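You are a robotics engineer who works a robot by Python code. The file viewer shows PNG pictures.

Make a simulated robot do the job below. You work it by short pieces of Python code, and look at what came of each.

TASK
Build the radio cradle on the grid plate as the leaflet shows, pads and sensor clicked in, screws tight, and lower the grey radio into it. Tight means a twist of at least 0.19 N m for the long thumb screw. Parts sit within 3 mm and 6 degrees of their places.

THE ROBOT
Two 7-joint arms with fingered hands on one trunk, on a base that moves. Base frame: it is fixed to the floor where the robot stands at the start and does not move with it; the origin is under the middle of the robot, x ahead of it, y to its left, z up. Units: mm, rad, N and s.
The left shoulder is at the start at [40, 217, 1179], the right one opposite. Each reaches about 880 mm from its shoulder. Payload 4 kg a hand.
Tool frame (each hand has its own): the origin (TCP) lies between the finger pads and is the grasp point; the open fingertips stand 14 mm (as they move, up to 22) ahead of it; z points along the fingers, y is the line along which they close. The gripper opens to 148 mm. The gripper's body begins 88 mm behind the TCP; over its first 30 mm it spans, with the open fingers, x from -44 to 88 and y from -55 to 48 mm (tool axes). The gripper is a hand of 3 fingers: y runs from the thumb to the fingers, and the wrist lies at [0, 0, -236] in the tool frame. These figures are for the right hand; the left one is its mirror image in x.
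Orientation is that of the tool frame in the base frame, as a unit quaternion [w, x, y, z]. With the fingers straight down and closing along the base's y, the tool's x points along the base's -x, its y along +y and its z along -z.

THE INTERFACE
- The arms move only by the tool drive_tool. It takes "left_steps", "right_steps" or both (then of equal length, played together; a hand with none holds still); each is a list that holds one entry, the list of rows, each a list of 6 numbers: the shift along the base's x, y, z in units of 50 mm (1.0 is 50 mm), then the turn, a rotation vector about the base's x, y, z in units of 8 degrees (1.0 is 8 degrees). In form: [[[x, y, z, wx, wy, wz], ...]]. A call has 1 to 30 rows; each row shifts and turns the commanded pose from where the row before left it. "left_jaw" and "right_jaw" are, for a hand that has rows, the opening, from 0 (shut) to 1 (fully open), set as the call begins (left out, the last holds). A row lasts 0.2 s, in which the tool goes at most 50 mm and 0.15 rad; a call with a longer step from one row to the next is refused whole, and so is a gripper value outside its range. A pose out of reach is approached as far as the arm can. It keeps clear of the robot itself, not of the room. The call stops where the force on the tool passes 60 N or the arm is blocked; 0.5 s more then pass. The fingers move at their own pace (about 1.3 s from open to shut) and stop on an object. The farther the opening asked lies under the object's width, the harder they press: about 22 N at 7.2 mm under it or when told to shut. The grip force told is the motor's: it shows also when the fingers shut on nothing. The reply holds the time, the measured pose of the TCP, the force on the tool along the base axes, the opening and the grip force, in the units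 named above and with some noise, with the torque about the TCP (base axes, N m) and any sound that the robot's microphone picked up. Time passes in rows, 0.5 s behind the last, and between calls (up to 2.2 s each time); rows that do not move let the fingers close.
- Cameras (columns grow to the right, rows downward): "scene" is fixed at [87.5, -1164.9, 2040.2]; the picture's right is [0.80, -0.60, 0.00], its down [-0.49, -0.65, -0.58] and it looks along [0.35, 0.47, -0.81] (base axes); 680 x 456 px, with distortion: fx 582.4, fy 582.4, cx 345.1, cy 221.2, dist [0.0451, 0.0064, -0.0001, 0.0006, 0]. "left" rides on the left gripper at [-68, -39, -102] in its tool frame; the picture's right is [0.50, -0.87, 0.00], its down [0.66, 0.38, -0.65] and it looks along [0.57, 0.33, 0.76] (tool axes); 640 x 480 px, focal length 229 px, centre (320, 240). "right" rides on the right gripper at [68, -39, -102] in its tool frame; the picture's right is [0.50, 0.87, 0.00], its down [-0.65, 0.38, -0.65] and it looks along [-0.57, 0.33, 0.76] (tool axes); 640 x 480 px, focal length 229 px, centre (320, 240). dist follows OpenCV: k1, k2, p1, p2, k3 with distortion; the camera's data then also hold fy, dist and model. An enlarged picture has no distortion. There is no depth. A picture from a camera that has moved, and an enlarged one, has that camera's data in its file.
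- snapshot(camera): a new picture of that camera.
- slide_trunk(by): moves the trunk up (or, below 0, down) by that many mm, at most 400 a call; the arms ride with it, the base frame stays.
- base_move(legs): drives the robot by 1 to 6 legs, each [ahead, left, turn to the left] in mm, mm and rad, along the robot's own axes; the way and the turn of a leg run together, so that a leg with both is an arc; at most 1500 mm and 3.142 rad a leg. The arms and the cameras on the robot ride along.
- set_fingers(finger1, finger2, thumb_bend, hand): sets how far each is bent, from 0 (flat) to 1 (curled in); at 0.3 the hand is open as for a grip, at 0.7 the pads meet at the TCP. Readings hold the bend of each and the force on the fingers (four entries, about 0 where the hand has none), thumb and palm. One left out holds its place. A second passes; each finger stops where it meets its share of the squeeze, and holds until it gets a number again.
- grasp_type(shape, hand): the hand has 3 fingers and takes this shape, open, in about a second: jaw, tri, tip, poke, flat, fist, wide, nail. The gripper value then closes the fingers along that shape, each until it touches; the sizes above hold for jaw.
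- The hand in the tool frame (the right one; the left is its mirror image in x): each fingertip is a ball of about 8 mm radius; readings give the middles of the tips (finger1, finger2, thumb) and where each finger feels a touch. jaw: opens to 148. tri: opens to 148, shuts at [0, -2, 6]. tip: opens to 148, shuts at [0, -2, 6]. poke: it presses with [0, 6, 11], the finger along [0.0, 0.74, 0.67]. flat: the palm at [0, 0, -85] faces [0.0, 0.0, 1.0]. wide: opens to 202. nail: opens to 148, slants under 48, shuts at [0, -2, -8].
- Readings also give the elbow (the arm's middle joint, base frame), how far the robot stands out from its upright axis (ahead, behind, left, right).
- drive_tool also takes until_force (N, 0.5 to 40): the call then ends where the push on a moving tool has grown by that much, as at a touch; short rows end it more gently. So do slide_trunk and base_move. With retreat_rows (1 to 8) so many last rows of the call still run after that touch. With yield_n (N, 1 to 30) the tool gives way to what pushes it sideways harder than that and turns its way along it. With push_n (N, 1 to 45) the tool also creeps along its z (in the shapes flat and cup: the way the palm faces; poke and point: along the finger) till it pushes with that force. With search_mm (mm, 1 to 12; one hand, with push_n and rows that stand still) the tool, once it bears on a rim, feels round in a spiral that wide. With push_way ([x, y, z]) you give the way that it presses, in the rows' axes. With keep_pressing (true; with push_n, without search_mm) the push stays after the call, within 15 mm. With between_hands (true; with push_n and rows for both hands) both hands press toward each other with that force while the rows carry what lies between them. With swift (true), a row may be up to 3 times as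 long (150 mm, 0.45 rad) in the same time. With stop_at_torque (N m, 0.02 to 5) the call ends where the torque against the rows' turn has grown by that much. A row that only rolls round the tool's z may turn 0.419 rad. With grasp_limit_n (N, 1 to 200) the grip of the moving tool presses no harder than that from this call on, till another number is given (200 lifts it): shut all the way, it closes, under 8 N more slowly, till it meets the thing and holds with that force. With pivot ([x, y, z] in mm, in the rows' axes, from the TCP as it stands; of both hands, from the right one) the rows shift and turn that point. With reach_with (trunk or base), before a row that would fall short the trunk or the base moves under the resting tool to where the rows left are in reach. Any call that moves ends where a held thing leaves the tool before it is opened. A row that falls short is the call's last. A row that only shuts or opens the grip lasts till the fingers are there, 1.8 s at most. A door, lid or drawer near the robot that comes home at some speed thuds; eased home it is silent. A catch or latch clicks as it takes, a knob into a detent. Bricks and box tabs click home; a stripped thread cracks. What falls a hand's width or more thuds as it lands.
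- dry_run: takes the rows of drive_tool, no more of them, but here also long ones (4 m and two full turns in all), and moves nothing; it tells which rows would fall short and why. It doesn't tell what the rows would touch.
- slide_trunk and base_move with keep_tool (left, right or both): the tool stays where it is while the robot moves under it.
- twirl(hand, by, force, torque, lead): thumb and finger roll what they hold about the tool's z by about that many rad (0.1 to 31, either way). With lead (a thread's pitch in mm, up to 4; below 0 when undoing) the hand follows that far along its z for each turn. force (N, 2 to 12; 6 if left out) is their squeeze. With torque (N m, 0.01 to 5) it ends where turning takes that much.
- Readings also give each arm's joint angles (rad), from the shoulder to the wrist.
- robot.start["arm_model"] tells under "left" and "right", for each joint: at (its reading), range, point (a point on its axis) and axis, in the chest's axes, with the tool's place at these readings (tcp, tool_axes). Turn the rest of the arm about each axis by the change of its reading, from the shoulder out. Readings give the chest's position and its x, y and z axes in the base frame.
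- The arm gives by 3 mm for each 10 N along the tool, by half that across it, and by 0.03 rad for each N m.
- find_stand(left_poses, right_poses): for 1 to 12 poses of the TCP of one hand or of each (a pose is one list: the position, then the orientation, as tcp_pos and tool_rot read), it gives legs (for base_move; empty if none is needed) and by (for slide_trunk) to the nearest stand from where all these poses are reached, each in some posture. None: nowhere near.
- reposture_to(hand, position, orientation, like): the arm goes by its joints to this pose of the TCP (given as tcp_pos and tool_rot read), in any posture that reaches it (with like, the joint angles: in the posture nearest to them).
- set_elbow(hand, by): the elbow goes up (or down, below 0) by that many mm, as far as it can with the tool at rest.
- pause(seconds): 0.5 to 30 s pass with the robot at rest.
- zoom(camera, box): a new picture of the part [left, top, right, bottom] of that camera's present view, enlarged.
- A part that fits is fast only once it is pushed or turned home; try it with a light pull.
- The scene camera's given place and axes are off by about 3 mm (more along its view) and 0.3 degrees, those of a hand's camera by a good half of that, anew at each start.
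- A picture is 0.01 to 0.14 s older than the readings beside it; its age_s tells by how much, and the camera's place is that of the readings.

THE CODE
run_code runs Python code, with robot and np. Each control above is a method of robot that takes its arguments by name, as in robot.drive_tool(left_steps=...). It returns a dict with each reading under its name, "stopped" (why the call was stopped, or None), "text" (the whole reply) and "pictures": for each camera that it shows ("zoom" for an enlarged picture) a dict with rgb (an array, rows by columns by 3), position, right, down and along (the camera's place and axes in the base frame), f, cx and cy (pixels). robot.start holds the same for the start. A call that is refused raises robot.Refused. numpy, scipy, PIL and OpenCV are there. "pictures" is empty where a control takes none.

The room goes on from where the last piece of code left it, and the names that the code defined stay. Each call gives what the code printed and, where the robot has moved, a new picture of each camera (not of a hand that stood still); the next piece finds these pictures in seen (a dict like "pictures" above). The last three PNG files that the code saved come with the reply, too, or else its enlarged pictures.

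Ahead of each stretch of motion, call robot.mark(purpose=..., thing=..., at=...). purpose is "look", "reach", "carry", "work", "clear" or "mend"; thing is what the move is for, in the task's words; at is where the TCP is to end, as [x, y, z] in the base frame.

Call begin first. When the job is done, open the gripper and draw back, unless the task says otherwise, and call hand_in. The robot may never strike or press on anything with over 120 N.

Request:
begin()

```text
The code runs in /workdir/runs/start0.
clock: 0.0
left_tcp_pos: [452.6, 11.2, 1155.6]
left_tool_rot: [0.0, 0.0, 1.0, 0.001]
left_force: [-0.4, -1.2, -0.6]
left_torque: [-0.02, -0.03, -0.01]
left_width: 148.0
left_gripper_force: 0.1
left_shape: jaw
left_bend: [0.3, 0.3, 0.3]
left_finger forces: [0.0, 0.0, 0.0, 0.0, 0.0, 0.1]
left_fingertips: [[-70.9, 40.9, 6.4], [71.0, 41.6, 6.4], [-0.7, -82.2, 6.3]]
left_joint angles: [2.065, 0.243, -1.585, 1.562, -1.791, 2.063, -0.925]
left_elbow: [357.9, 272.4, 1351.3]
right_tcp_pos: [383.8, -353.5, 1069.5]
right_tool_rot: [-0.001, 0.0, 1.0, 0.001]
right_force: [0.2, 0.2, -0.7]
right_torque: [0.0, 0.01, 0.0]
right_width: 148.0
right_gripper_force: 0.2
right_shape: jaw
right_bend: [0.3, 0.3, 0.3]
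right_finger forces: [0.1, 0.0, 0.1, 0.0, 0.1, 0.0]
right_fingertips: [[70.7, 40.9, 5.4], [-71.3, 40.3, 6.2], [0.2, -81.7, 6.6]]
right_joint angles: [-0.33, 2.344, 0.25, 2.07, -1.332, 1.306, 1.789]
right_elbow: [150.8, -473.3, 1418.8]
trunk travel left (down, up): [-350.0, 156.0]
robot x, y, heading: [-2.8, -1.5, 0.0]
stands out: [547.0, 276.0, 333.0, 555.0]
chest position: [4.3, -2.2, 1177.9]
chest axes: [[1.0, 0.0, -0.004], [0.0, 1.0, 0.0014], [0.004, -0.0014, 1.0]]
at 0 s; pictures: scene, right, left
```

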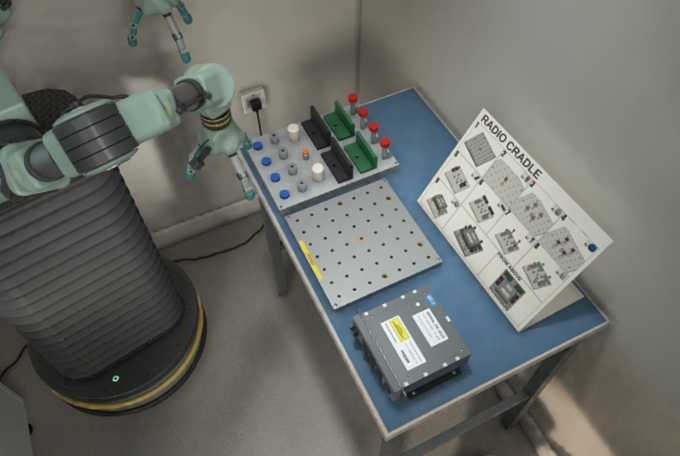

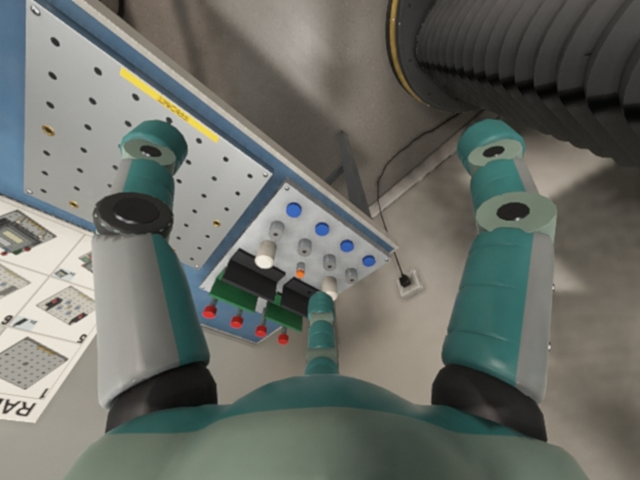

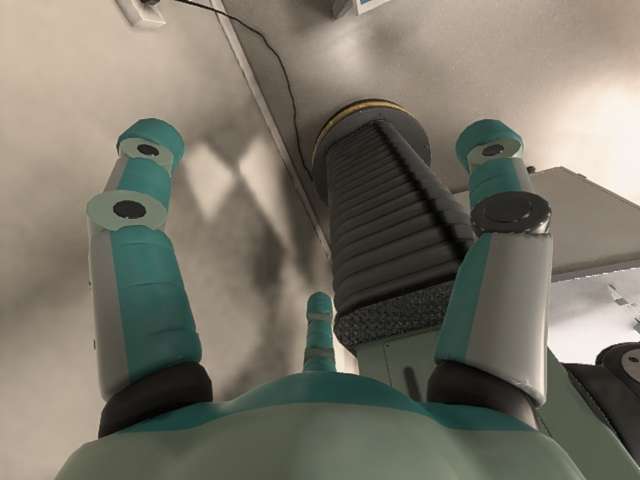

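```python
from PIL import Image
import cv2, json
print(robot.start.keys())
print(robot.start['arm_model'])
def save(p,name):
    Image.fromarray(p['rgb']).save(name)
for k,v in robot.start['pictures'].items():
    print(k,{a:b for a,b in v.items() if a!='rgb'})
r=robot.zoom(camera='scene',box=[410,100,620,335])
print(r['text'])
p=r['pictures']['zoom'];print(p['rgb'].shape,{a:b for a,b in p.items() if a!='rgb'})
save(p,'leaf.png')
r=robot.zoom(camera='scene',box=[235,85,415,215]);save(r['pictures']['zoom'],'tray.png')
r=robot.zoom(camera='scene',box=[275,170,475,410]);save(r['pictures']['zoom'],'plate.png')
```

```text
dict_keys(['stopped', 'text', 'clock', 'left_tcp_pos', 'left_tool_rot', 'left_force', 'left_torque', 'left_width', 'left_gripper_force', 'left_shape', 'left_bend', 'left_finger forces', 'left_fingertips', 'left_joint angles', 'left_elbow', 'right_tcp_pos', 'right_tool_rot', 'right_force', 'right_torque', 'right_width', 'right_gripper_force', 'right_shape', 'right_bend', 'right_finger forces', 'right_fingertips', 'right_joint angles', 'right_elbow', 'trunk travel left (down, up)', 'robot x, y, heading', 'stands out', 'chest position', 'chest axes', 'pictures', 'arm_model'])
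{'left': {'at': [2.06438, 0.24295, -1.58546, 1.5619, -1.79001, 2.0628, -0.92555], 'range': [[-1.15192, 2.96706], [-0.40143, 2.56563], [-2.56563, 2.56563], [0.03491, 2.51327], [-2.86234, 2.86234], [-2.86234, 2.86234], [-3.00197, 3.00197]], 'point': [[35.3, 148.1, 0.8], [35.3, 218.2, 0.7], [128.8, 244.6, 51.4], [353.4, 277.2, 172.8], [399.1, 198.6, 196.3], [441.8, 15.7, 216.5], [442.1, 15.6, 161.6]], 'axis': [[0.0, -1.0, 0.0014], [-0.4772, 0.0012, 0.8788], [-0.853, -0.2412, -0.4629], [0.4741, 0.0129, -0.8804], [-0.2259, 0.9682, -0.1074], [0.517, 0.693, 0.5025], [-0.007, 0.0019, 1.0]], 'slides': [False, False, False, False, False, False, False], 'tcp': [443.4, 15.3, -19.1], 'tool_axes': [[-1.0, -0.0003, -0.007], [-0.0003, 1.0, -0.0019], [0.007, -0.0019, -1.0]]}, 'right': {'at': [-0.32969, 2.34363, 0.25028, 2.06909, -1.33151, 1.30638, 1.78966], 'range': [[-1.15192, 2.96706], [-0.40143, 2.56563], [-2.56563, 2.56563], [0.03491, 2.51327], [-2.86234, 2.86234], [-2.86234, 2.86234], [-3.00197, 3.00197]], 'point': [[35.3, -144.8, 1.2], [35.3, -214.9, 1.3], [59.8, -293.2, 73.9], [146.2, -470.9, 238.9], [232.7, -443.4, 215.1], [374.3, -350.2, 131.7], [374.7, -350.2, 76.7]], 'axis': [[0.0, -1.0, 0.0014], [-0.9474, 0.0005, 0.32], [0.2234, -0.715, 0.6625], [-0.0127, 0.6774, 0.7355], [0.7494, 0.4934, -0.4416], [-0.1848, 0.8447, -0.5023], [0.0068, -0.001, -1.0]], 'slides': [False, False, False, False, False, False, False], 'tcp': [375.9, -350.4, -103.9], 'tool_axes': [[-1.0, -0.0002, -0.0068], [-0.0002, 1.0, -0.001], [0.0068, -0.001, -1.0]]}}
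scene {'position': array([   87.5, -1164.9,  2040.2]), 'right': array([ 0.7965, -0.6046,  0.    ]), 'down': array([-0.4904, -0.646 , -0.585 ]), 'along': array([ 0.3537,  0.4659, -0.811 ]), 'f': 582.4, 'cx': 345.1, 'cy': 221.2, 'fy': 582.4, 'dist': array([ 0.0451,  0.0064, -0.0001,  0.0006,  0.    ]), 'model': 'radial', 'age_s': 0.091}
right {'position': array([ 316.4, -392.5, 1170.5]), 'right': array([-0.4987,  0.8667,  0.0026]), 'down': array([0.6568, 0.3759, 0.6537]), 'along': array([ 0.5656,  0.3278, -0.7568]), 'f': 228.8, 'cx': 320.0, 'cy': 240.0, 'age_s': 0.037}
left {'position': array([ 519.7,  -27.9, 1256.4]), 'right': array([-5.003e-01, -8.659e-01, -7.000e-04]), 'down': array([-0.6553,  0.3781,  0.6539]), 'along': array([-0.5659,  0.3275, -0.7565]), 'f': 228.8, 'cx': 320.0, 'cy': 240.0, 'age_s': 0.042}
1.94 times; it has an f, cx and cy of its own
(455, 680, 3) {'position': array([   87.5, -1164.9,  2040.2]), 'right': array([ 0.7965, -0.6046,  0.    ]), 'down': array([-0.4904, -0.646 , -0.585 ]), 'along': array([ 0.3537,  0.4659, -0.811 ]), 'f': 1131.5, 'cx': 12.9, 'cy': 234.8, 'age_s': 0.091}
at 0 s; pictures: leaf.png, tray.png, plate.png
```

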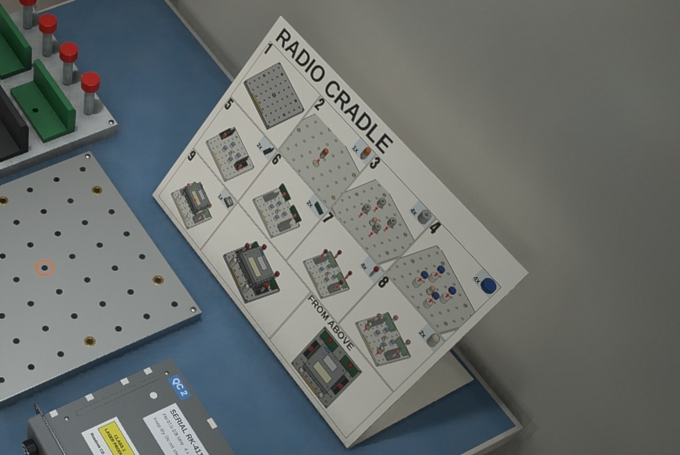

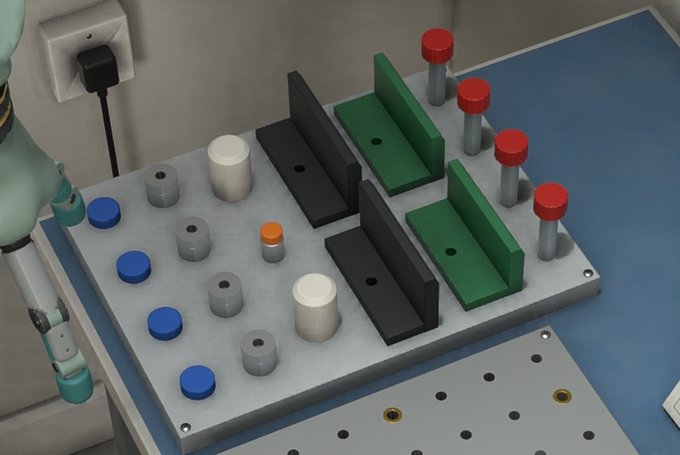

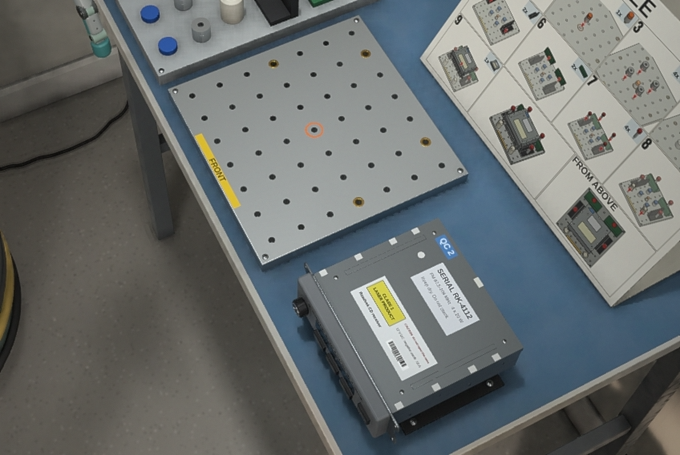

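```python
def zoom(cam,box):
    return robot.zoom(camera=cam,box=[float(b) for b in box])['pictures']['zoom']
def ray(p,u,v):
    x=(u-p['cx'])/p['f'];y=(v-p['cy'])/p.get('fy',p['f'])
    if 'dist' in p:
        q=cv2.undistortPoints(np.array([[[u,v]]],float),np.array([[p['f'],0,p['cx']],[0,p['fy'],p['cy']],[0,0,1]]),np.array(p['dist']))
        x,y=q[0,0]
    d=np.array(p['right'])*x+np.array(p['down'])*y+np.array(p['along'])
    return np.array(p['position'],float),d/np.linalg.norm(d)
def onz(p,u,v,z):
    o,d=ray(p,u,v);return o+d*(z-o[2])/d[2]
def proj(p,P):
    P=np.asarray(P,float);Q=P-np.array(p['position'])
    z=Q@np.array(p['along']);x=Q@np.array(p['right'])/z;y=Q@np.array(p['down'])/z
    if 'dist' in p:
        k1,k2,p1,p2,k3=p['dist'];r2=x*x+y*y;s=1+k1*r2+k2*r2*r2+k3*r2**3
        x,y=x*s+2*p1*x*y+p2*(r2+2*x*x),y*s+p1*(r2+2*y*y)+2*p2*x*y
    return np.stack([p['cx']+p['f']*x,p['cy']+p.get('fy',p['f'])*y],-1)
# mosaic in undistorted normalised coordinates
SC=robot.start['pictures']['scene']
def mosaic(box,s=6,nrep=1):
    x0,y0,x1,y1=box
    f=582.4*s
    M=dict(position=SC['position'],right=SC['right'],down=SC['down'],along=SC['along'],f=f,cx=(345.1-x0)*s,cy=(221.2-y0)*s)
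    W,H=int((x1-x0)*s),int((y1-y0)*s)
    acc=np.zeros((H,W,3));wt=np.zeros((H,W))
    for y in np.arange(y0-4,y1,66):
        for x in np.arange(x0-4,x1,100):
            xx=min(max(x,0),680-113);yy=min(max(y,0),456-76)
            for k in range(nrep):
                p=zoom('scene',[xx,yy,xx+113,yy+76])
                a=f/p['f']
                A=np.array([[a,0,M['cx']-a*p['cx']],[0,a,M['cy']-a*p['cy']]])
                m=np.zeros(p['rgb'].shape[:2],np.float32);m[2:-2,2:-2]=1
                w=cv2.warpAffine(m,A,(W,H))
                acc+=cv2.warpAffine(p['rgb'].astype(np.float32),A,(W,H),flags=cv2.INTER_CUBIC)*w[...,None];wt+=w
    M['rgb']=np.clip(acc/np.maximum(wt,1e-6)[...,None],0,255).astype(np.uint8)
    return M
ML=mosaic([410,100,620,340],nrep=2)
save(ML,'ml.png');print(ML['rgb'].shape)
```

```text
(1440, 1260, 3)
at 0 s; pictures: ml.png
```

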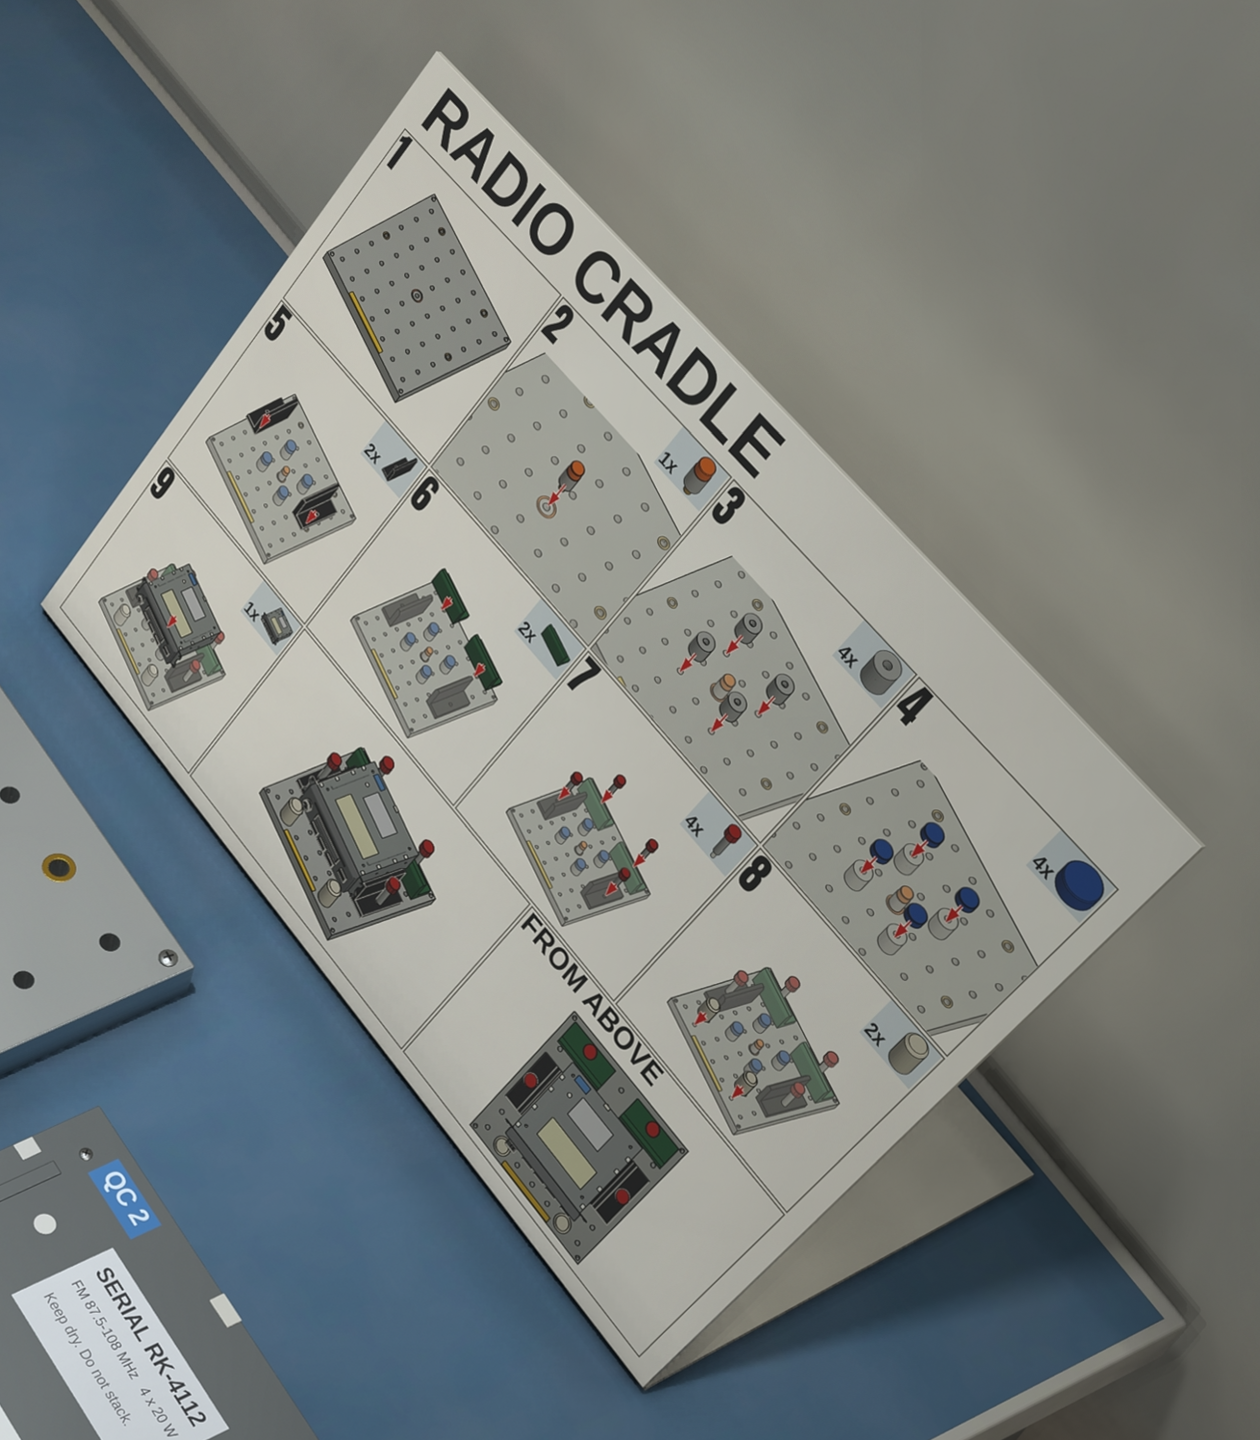

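```python
src=np.float32([[437,52],[1203,846],[645,1388],[42,605]])
W,H=2800,2000
Hm=cv2.getPerspectiveTransform(src,np.float32([[0,0],[W,0],[W,H],[0,H]]))
LF=cv2.warpPerspective(ML['rgb'],Hm,(W,H),flags=cv2.INTER_CUBIC)
Image.fromarray(LF[200:820,0:1420]).save('a.png')
Image.fromarray(LF[200:820,1380:]).save('b.png')
Image.fromarray(cv2.resize(LF,(1400,1000),interpolation=cv2.INTER_AREA)).save('c.png')
```

```text
at 0 s; pictures: a.png, b.png, c.png
```

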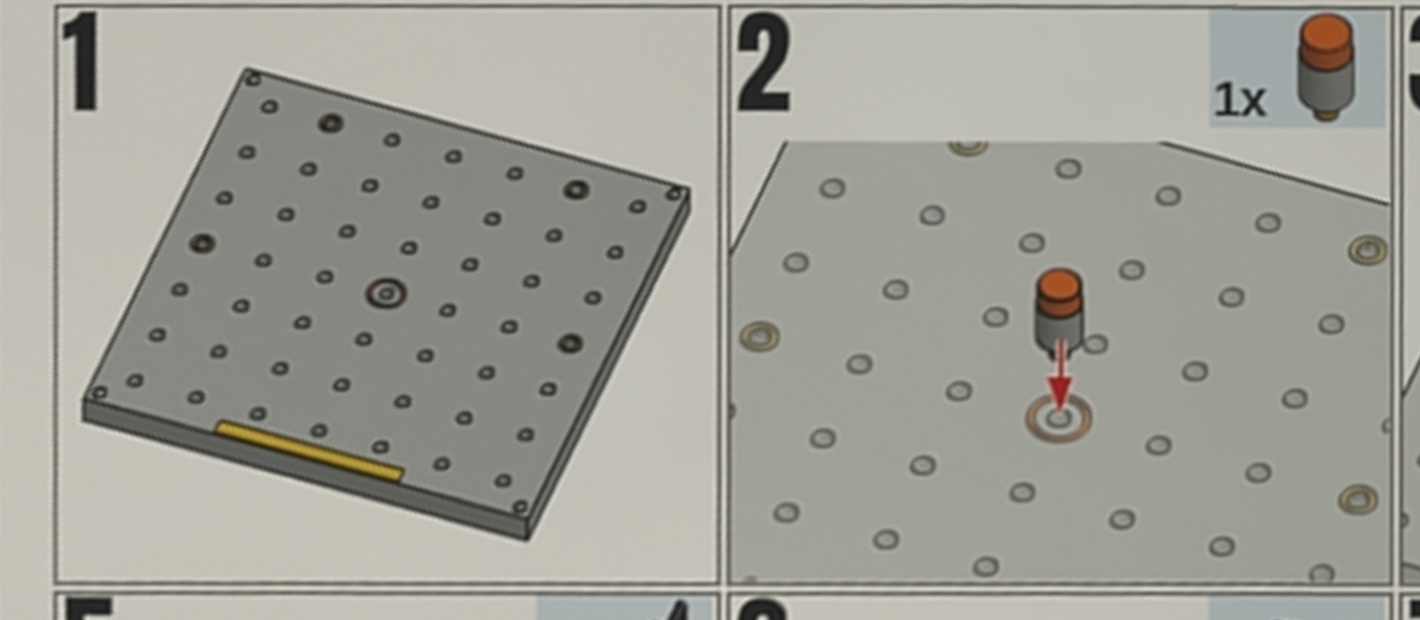

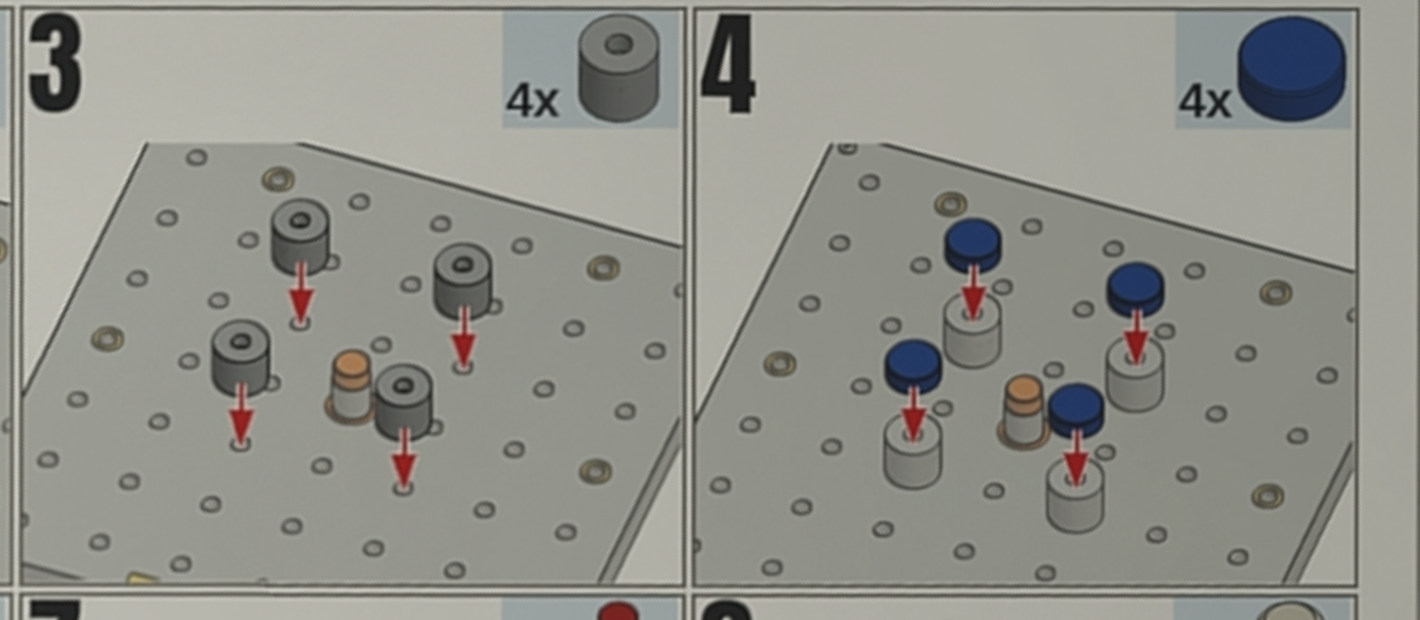

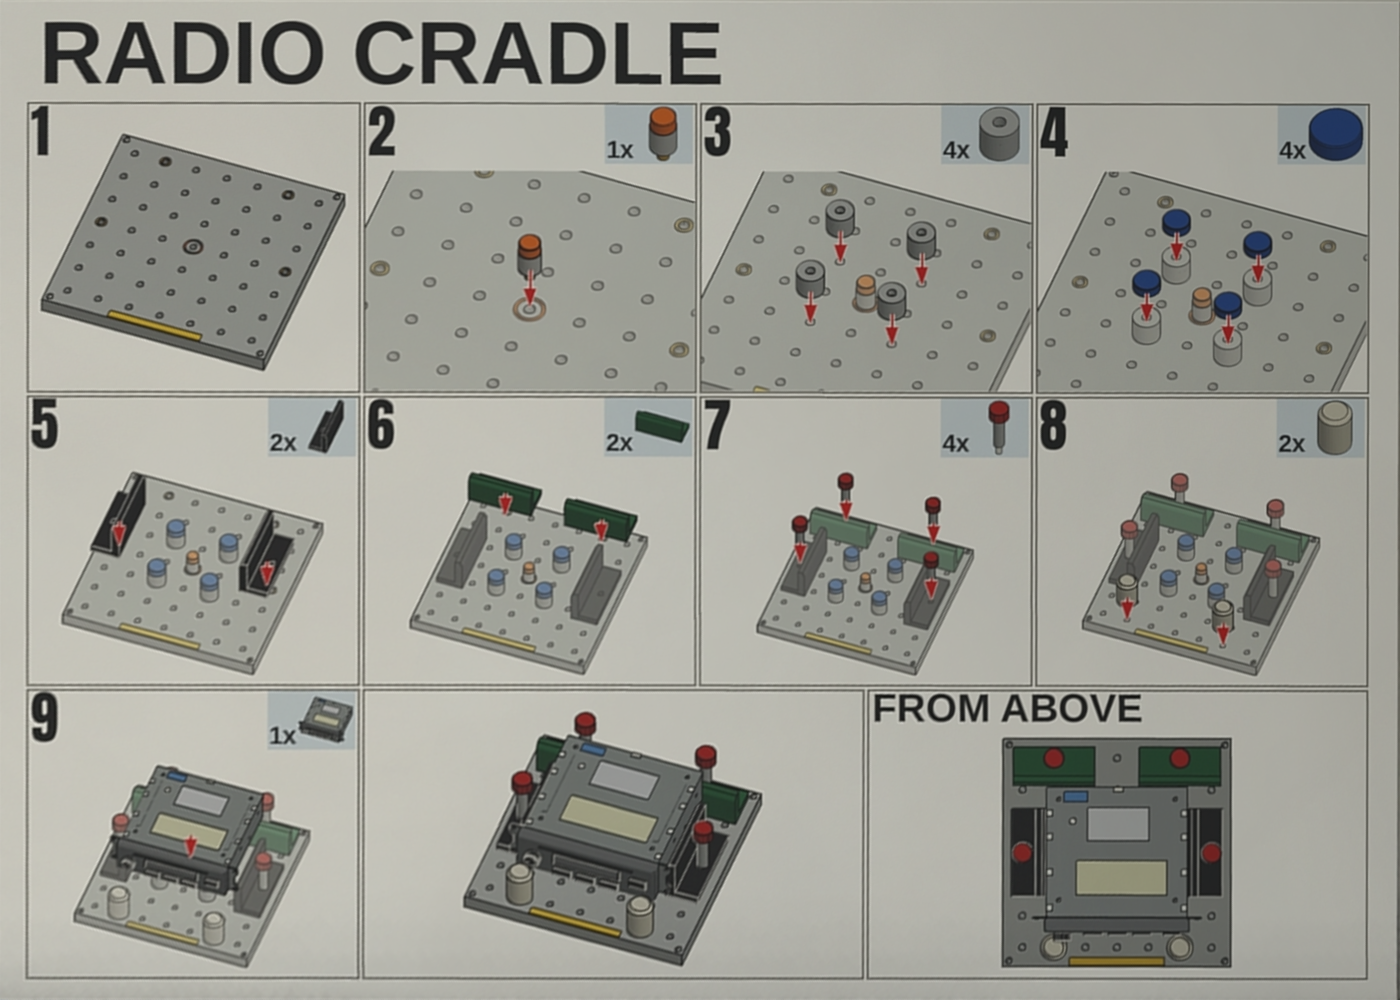

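```python
Image.fromarray(LF[780:1380,40:1400]).save('a.png')
Image.fromarray(LF[780:1380,1390:2750]).save('b.png')
c=np.hstack([LF[1380:1960,100:720],LF[1380:1960,880:1580],LF[1380:1960,1960:2500]])
Image.fromarray(c).save('c.png')
```

```text
at 0 s; pictures: a.png, b.png, c.png
```

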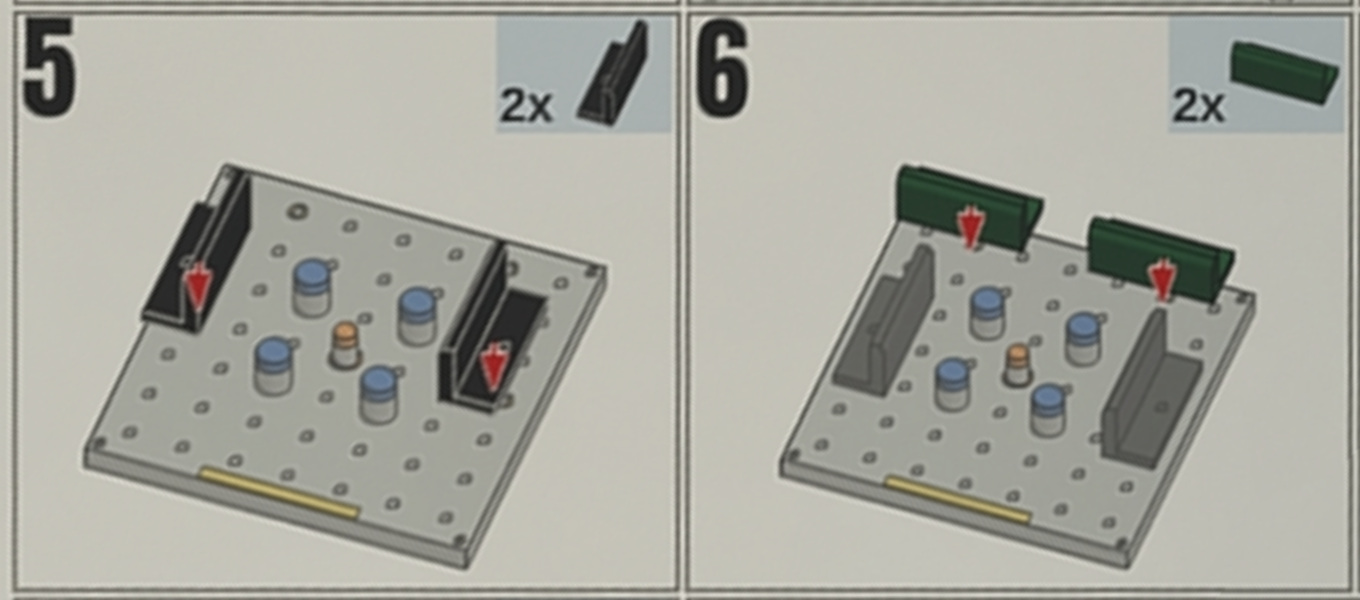

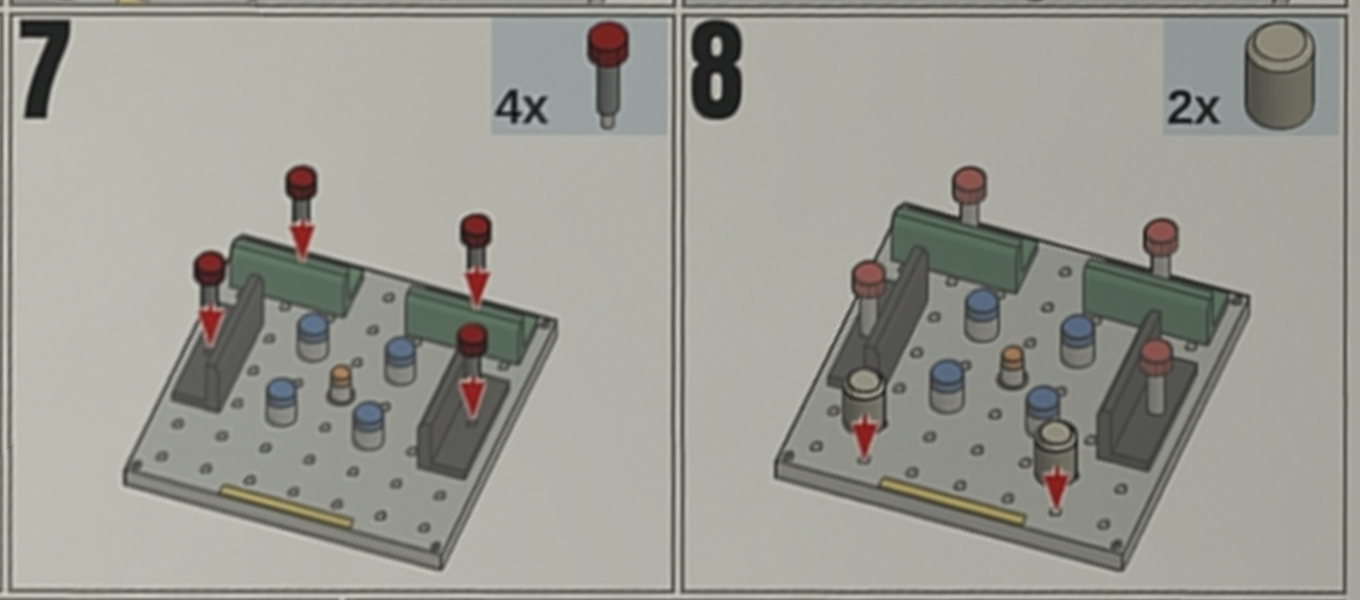

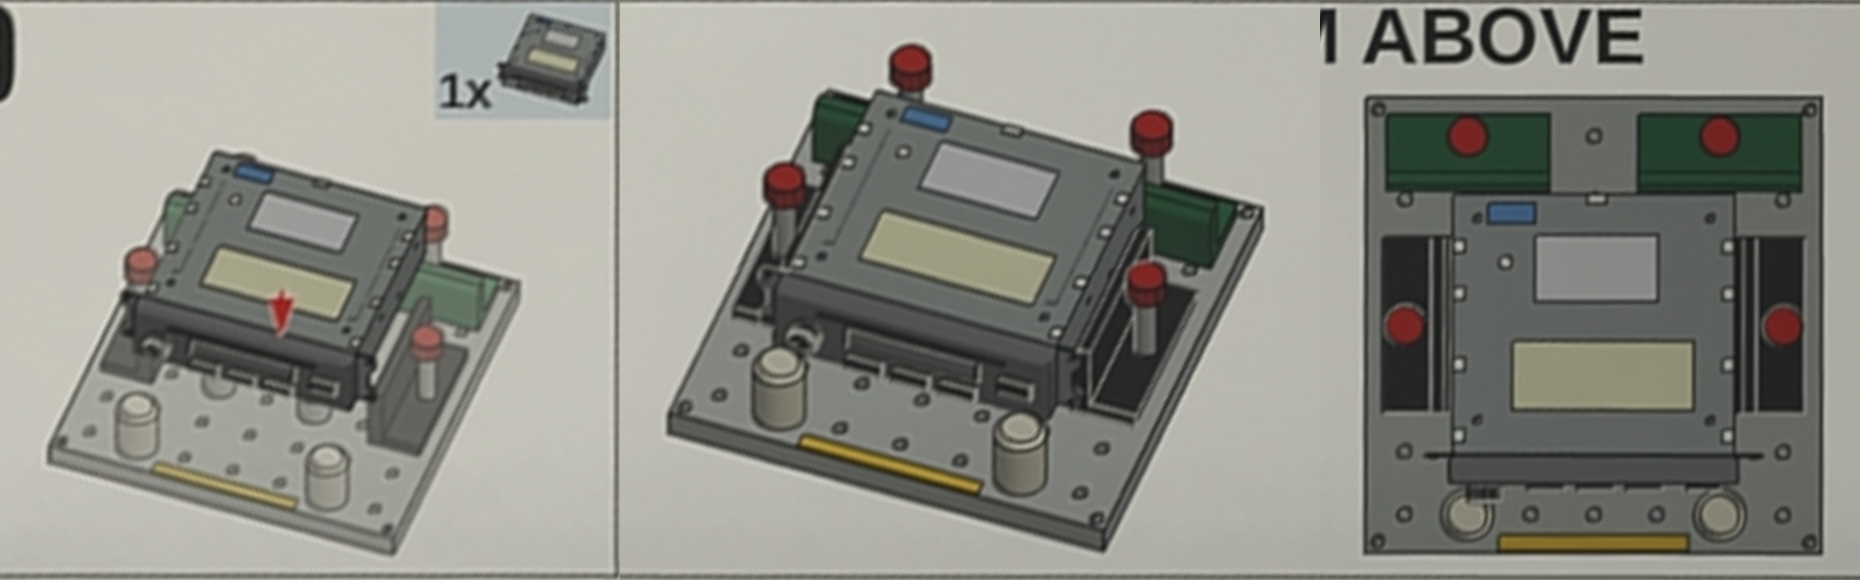

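```python
MT=mosaic([230,85,410,220],nrep=2);save(MT,'a.png')
MP=mosaic([278,172,450,316],nrep=2);save(MP,'b.png')
MR=mosaic([340,275,490,445],nrep=2);save(MR,'c.png')
```

```text
at 0 s; pictures: a.png, b.png, c.png
```

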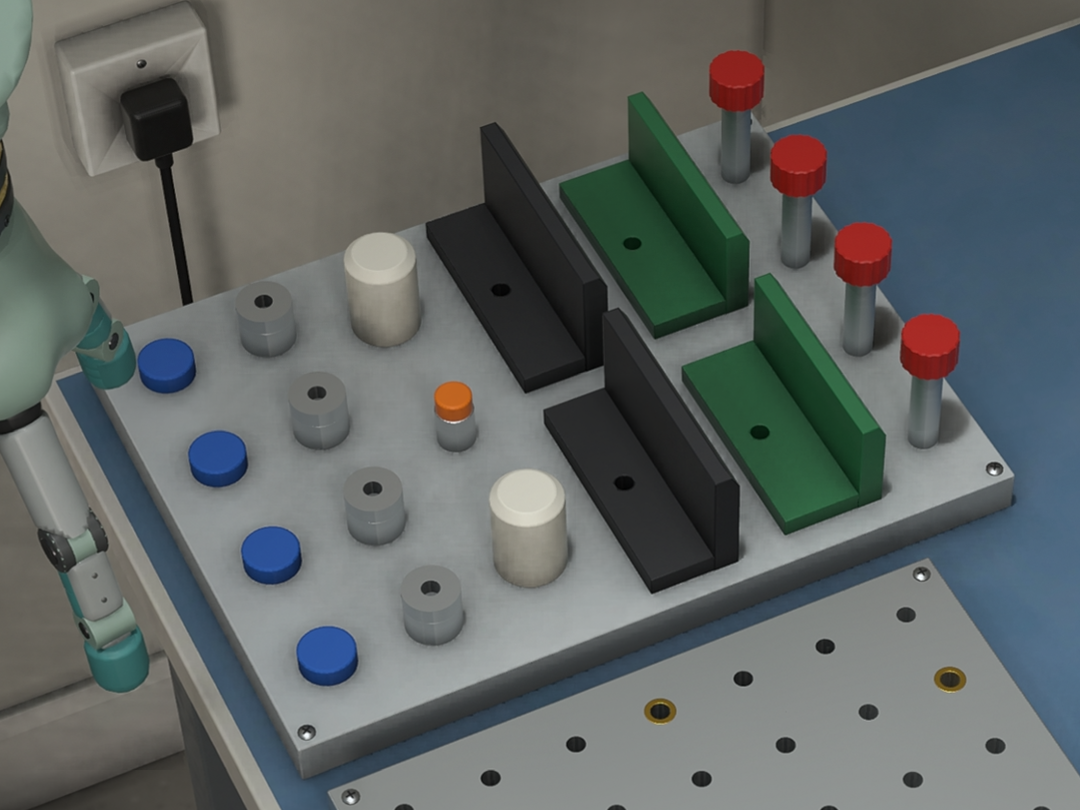

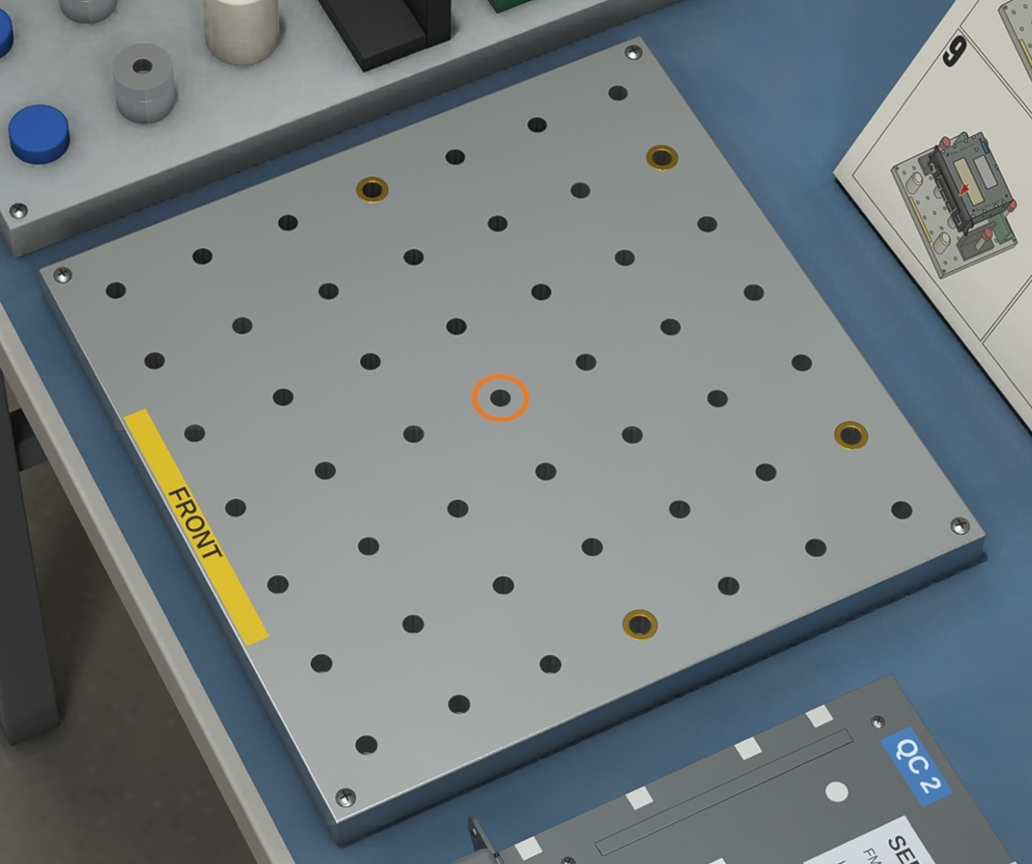

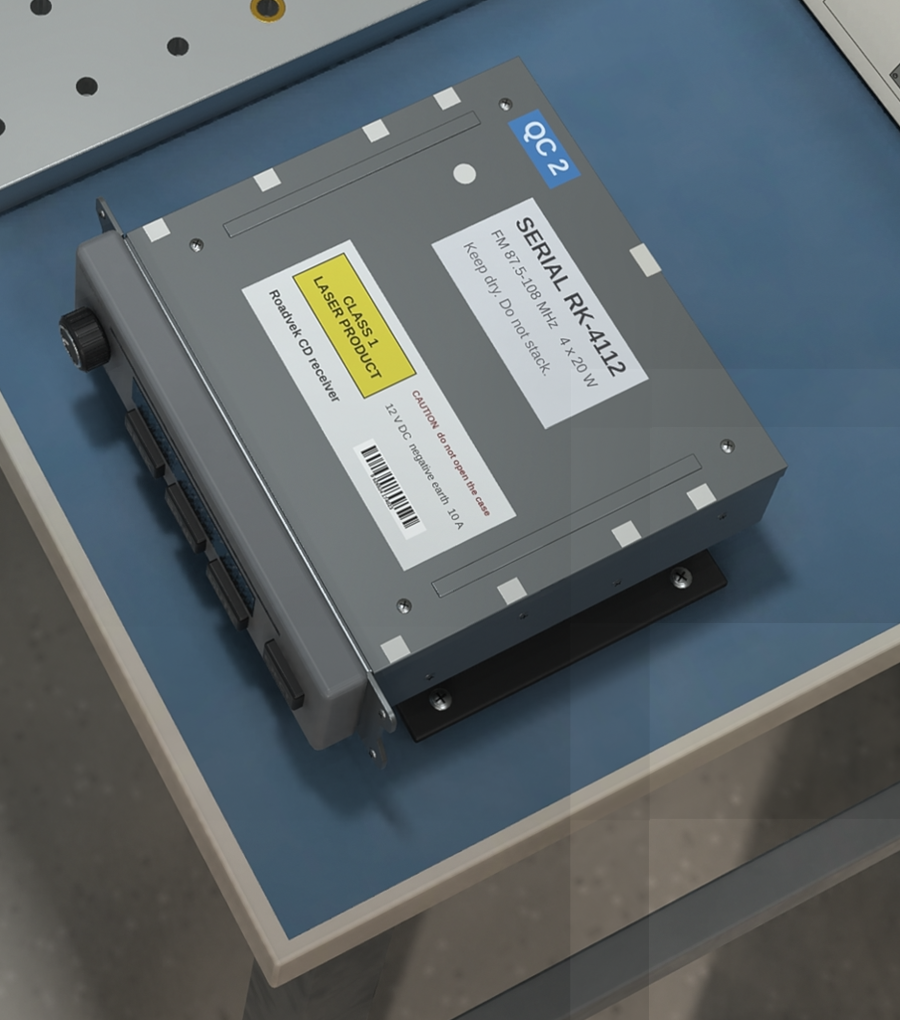

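```python
R0a=zoom('right',[190,165,410,355]);save(R0a,'a.png')
R0b=zoom('right',[0,0,300,290]);save(R0b,'b.png')
print(R0a['rgb'].shape,R0a['f'],R0a['cx'],R0a['cy'],R0b['f'],R0b['cx'],R0b['cy'])
```

```text
(480, 640, 3) 578.1 370.5 189.5 378.8 529.7 397.2
at 0 s; pictures: a.png, b.png
```

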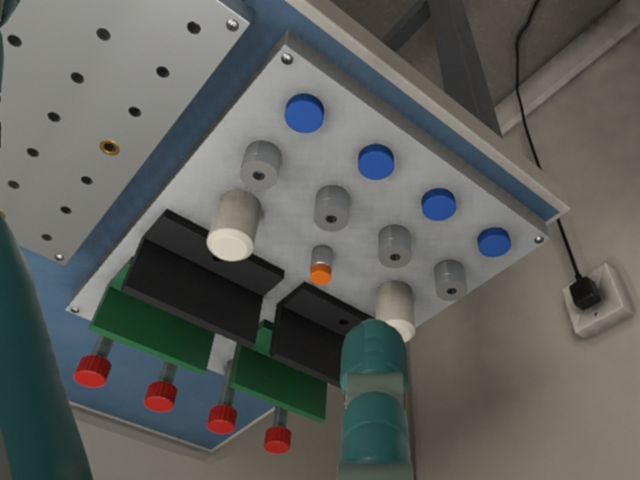

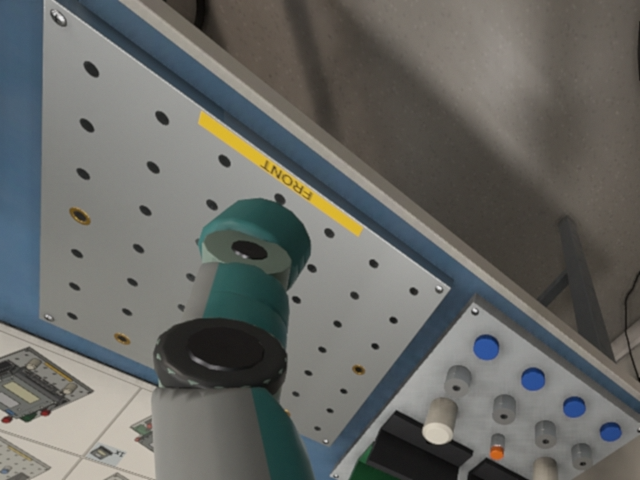

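```python
from scipy.optimize import least_squares
from scipy.spatial.transform import Rotation as Rot
np.set_printoptions(precision=2,suppress=True,linewidth=160)
def tri(obs):
    A=np.zeros((3,3));b=np.zeros(3);rs=[]
    for p,u,v in obs:
        o,d=ray(p,u,v);Mx=np.eye(3)-np.outer(d,d);A+=Mx;b+=Mx@o;rs.append((o,d))
    P=np.linalg.solve(A,b)
    return P,[round(float(np.linalg.norm(np.cross(P-o,d))),2) for o,d in rs]
def darkblob(p,u,v,r=16):
    g=p['rgb'].astype(float).mean(2);u=int(round(u));v=int(round(v))
    w=g[v-r:v+r+1,u-r:u+r+1]
    bg=np.median(np.r_[w[0],w[-1],w[:,0],w[:,-1]]);th=(bg+np.percentile(w[r-3:r+4,r-3:r+4],40))/2
    m=(w<th).astype(np.uint8)
    n,l,st,c=cv2.connectedComponentsWithStats(m)
    k=1+np.argmin(np.linalg.norm(c[1:]-r,axis=1)+100*(st[1:,4]<8))
    return c[k]+[u-r,v-r],st[k,4]
Hh=cv2.getPerspectiveTransform(np.float32([[0,0],[6,0],[6,6],[0,6]]),np.float32([[116,290],[618,93],[902,510],[366,745]]))
SH={}
for i in range(7):
    for j in range(7):
        q=cv2.perspectiveTransform(np.float32([[[i,j]]]),Hh)[0,0]
        SH[i,j]=darkblob(MP,*q,r=19)[0]
rb={(0,6):(91,69),(0,5):(162,118),(0,4):(224,161),(0,2):(329,233),(0,1):(373,263),(0,0):(414,291),(1,6):(86,125),(2,6):(83,173),(3,6):(80,215),(4,6):(77,253),(5,6):(74,286),(6,6):(72,316),(1,5):(153,167),(2,5):(145,210),(3,5):(138,248),(4,5):(132,282),(5,5):(127,311),(6,5):(122,339),(1,0):(393,320),(2,0):(375,346),(3,0):(359,370),(4,0):(344,391),(5,0):(330,410),(6,0):(317,428),(1,1):(354,295),(2,1):(337,324),(3,1):(322,350),(1,2):(312,268)}
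RH={}
for k,q in rb.items():
    RH[k]=darkblob(R0b,*q,r=11)[0]
    P,e=tri([(MP,*SH[k]),(R0b,*RH[k])]);print(k,P,e)
```

```text
(0, 6) [ 463.43 -640.51  843.31] [5.06, 5.06]
(0, 5) [ 470.78 -601.38  843.74] [5.2, 5.2]
(0, 4) [ 478.14 -562.32  844.07] [5.32, 5.32]
(0, 2) [ 492.85 -484.33  844.76] [5.61, 5.61]
(0, 1) [ 500.22 -445.38  845.32] [5.71, 5.71]
(0, 0) [ 507.8  -406.2   845.14] [5.89, 5.89]
(1, 6) [ 502.88 -648.25  842.71] [5.32, 5.32]
(2, 6) [ 542.43 -655.96  842.09] [5.47, 5.47]
(3, 6) [ 581.73 -663.69  841.57] [5.92, 5.92]
(4, 6) [ 621.48 -671.37  841.18] [5.79, 5.79]
(5, 6) [ 661.13 -679.05  840.77] [5.83, 5.83]
(6, 6) [ 700.92 -686.68  840.31] [5.85, 5.85]
(1, 5) [ 510.27 -609.09  842.92] [5.45, 5.45]
(2, 5) [ 549.88 -616.8   842.25] [5.59, 5.59]
(3, 5) [ 589.42 -624.5   841.69] [5.79, 5.79]
(4, 5) [ 629.05 -632.13  841.22] [5.87, 5.87]
(5, 5) [ 668.83 -639.77  840.72] [5.88, 5.88]
(6, 5) [ 708.67 -647.37  840.13] [6.04, 6.04]
(1, 0) [ 547.82 -413.36  843.42] [6.12, 6.12]
(2, 0) [ 587.98 -420.56  841.88] [6.25, 6.25]
(3, 0) [ 628.09 -427.92  840.76] [6.43, 6.43]
(4, 0) [ 668.16 -435.22  840.04] [6.28, 6.28]
(5, 0) [ 708.06 -442.77  839.48] [6.47, 6.47]
(6, 0) [ 748.11 -450.09  838.94] [6.36, 6.36]
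(1, 1) [ 540.07 -452.64  843.7 ] [6.04, 6.04]
(2, 1) [ 580.13 -459.93  842.3 ] [6.15, 6.15]
(3, 1) [ 620.15 -467.38  841.34] [6.24, 6.24]
(1, 2) [ 532.55 -491.82  843.63] [5.86, 5.86]
at 0 s; pictures: none, as the robot has not moved
```

```python
def q2R(q): return Rot.from_quat([q[1],q[2],q[3],q[0]]).as_matrix()
def R2q(R):
    x,y,z,w=Rot.from_matrix(R).as_quat();return [float(w),float(x),float(y),float(z)]
def camR(p):
    R=np.array([p['right'],p['down'],p['along']],float).T
    U,_,Vt=np.linalg.svd(R);return U@Vt
def corr(p,d):
    # d: offset in the camera's own axes (mm, rad)
    R=camR(p);q=dict(p);q['position']=np.array(p['position'])+R@d[:3]
    R2=R@Rot.from_rotvec(d[3:6]).as_matrix();q['right'],q['down'],q['along']=R2.T
    return q
def gridP(pl,i,j,pitch=40.):
    c,s=np.cos(pl[3]),np.sin(pl[3]);u=(i-3)*pitch;v=(3-j)*pitch
    return np.array([pl[0]+c*u-s*v,pl[1]+s*u+c*v,pl[2]])
def res(x):
    ps=corr(MP,x[:6]);pr=corr(R0b,x[6:12]);pl=x[12:16]
    r=[(proj(ps,gridP(pl,*k,x[16]))-v)/0.5 for k,v in SH.items()]+[(proj(pr,gridP(pl,*k,x[16]))-v)/0.4 for k,v in RH.items()]
    return np.r_[np.ravel(r),x[:3]/[3,3,5],x[3:6]/0.0052,x[6:9]/1.8,x[9:12]/0.003]
s=least_squares(res,np.r_[np.zeros(12),604,-547,842,-0.19,40],x_scale='jac')
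np.set_printoptions(precision=4)
print(s.x,np.sqrt(np.mean(s.fun[:98]**2))*.5,np.sqrt(np.mean(s.fun[98:-12]**2))*.4)
print(np.sqrt(np.diag(np.linalg.inv(s.jac.T@s.jac))))
np.set_printoptions(precision=2)
X0=s.x.copy()
MH=mosaic([110,0,280,210],s=5);save(MH,'a.png')
save(zoom('scene',[0,100,340,456]),'b.png')
```

```text
[  -1.5179    2.1422   -0.4926   -0.006    -0.       -0.0022   -0.2447    0.8844    0.2355   -0.0006   -0.0008   -0.0021  603.6087 -549.2103  837.0358
   -0.1871   40.2011] 0.10876756045931962 0.10795325835093567
[2.2125 1.8559 4.7618 0.0008 0.0014 0.002  1.6645 1.5963 1.7635 0.0012 0.0017 0.0018 2.0864 1.8208 2.5307 0.0023 0.1761]
at 0 s; pictures: a.png, b.png
```

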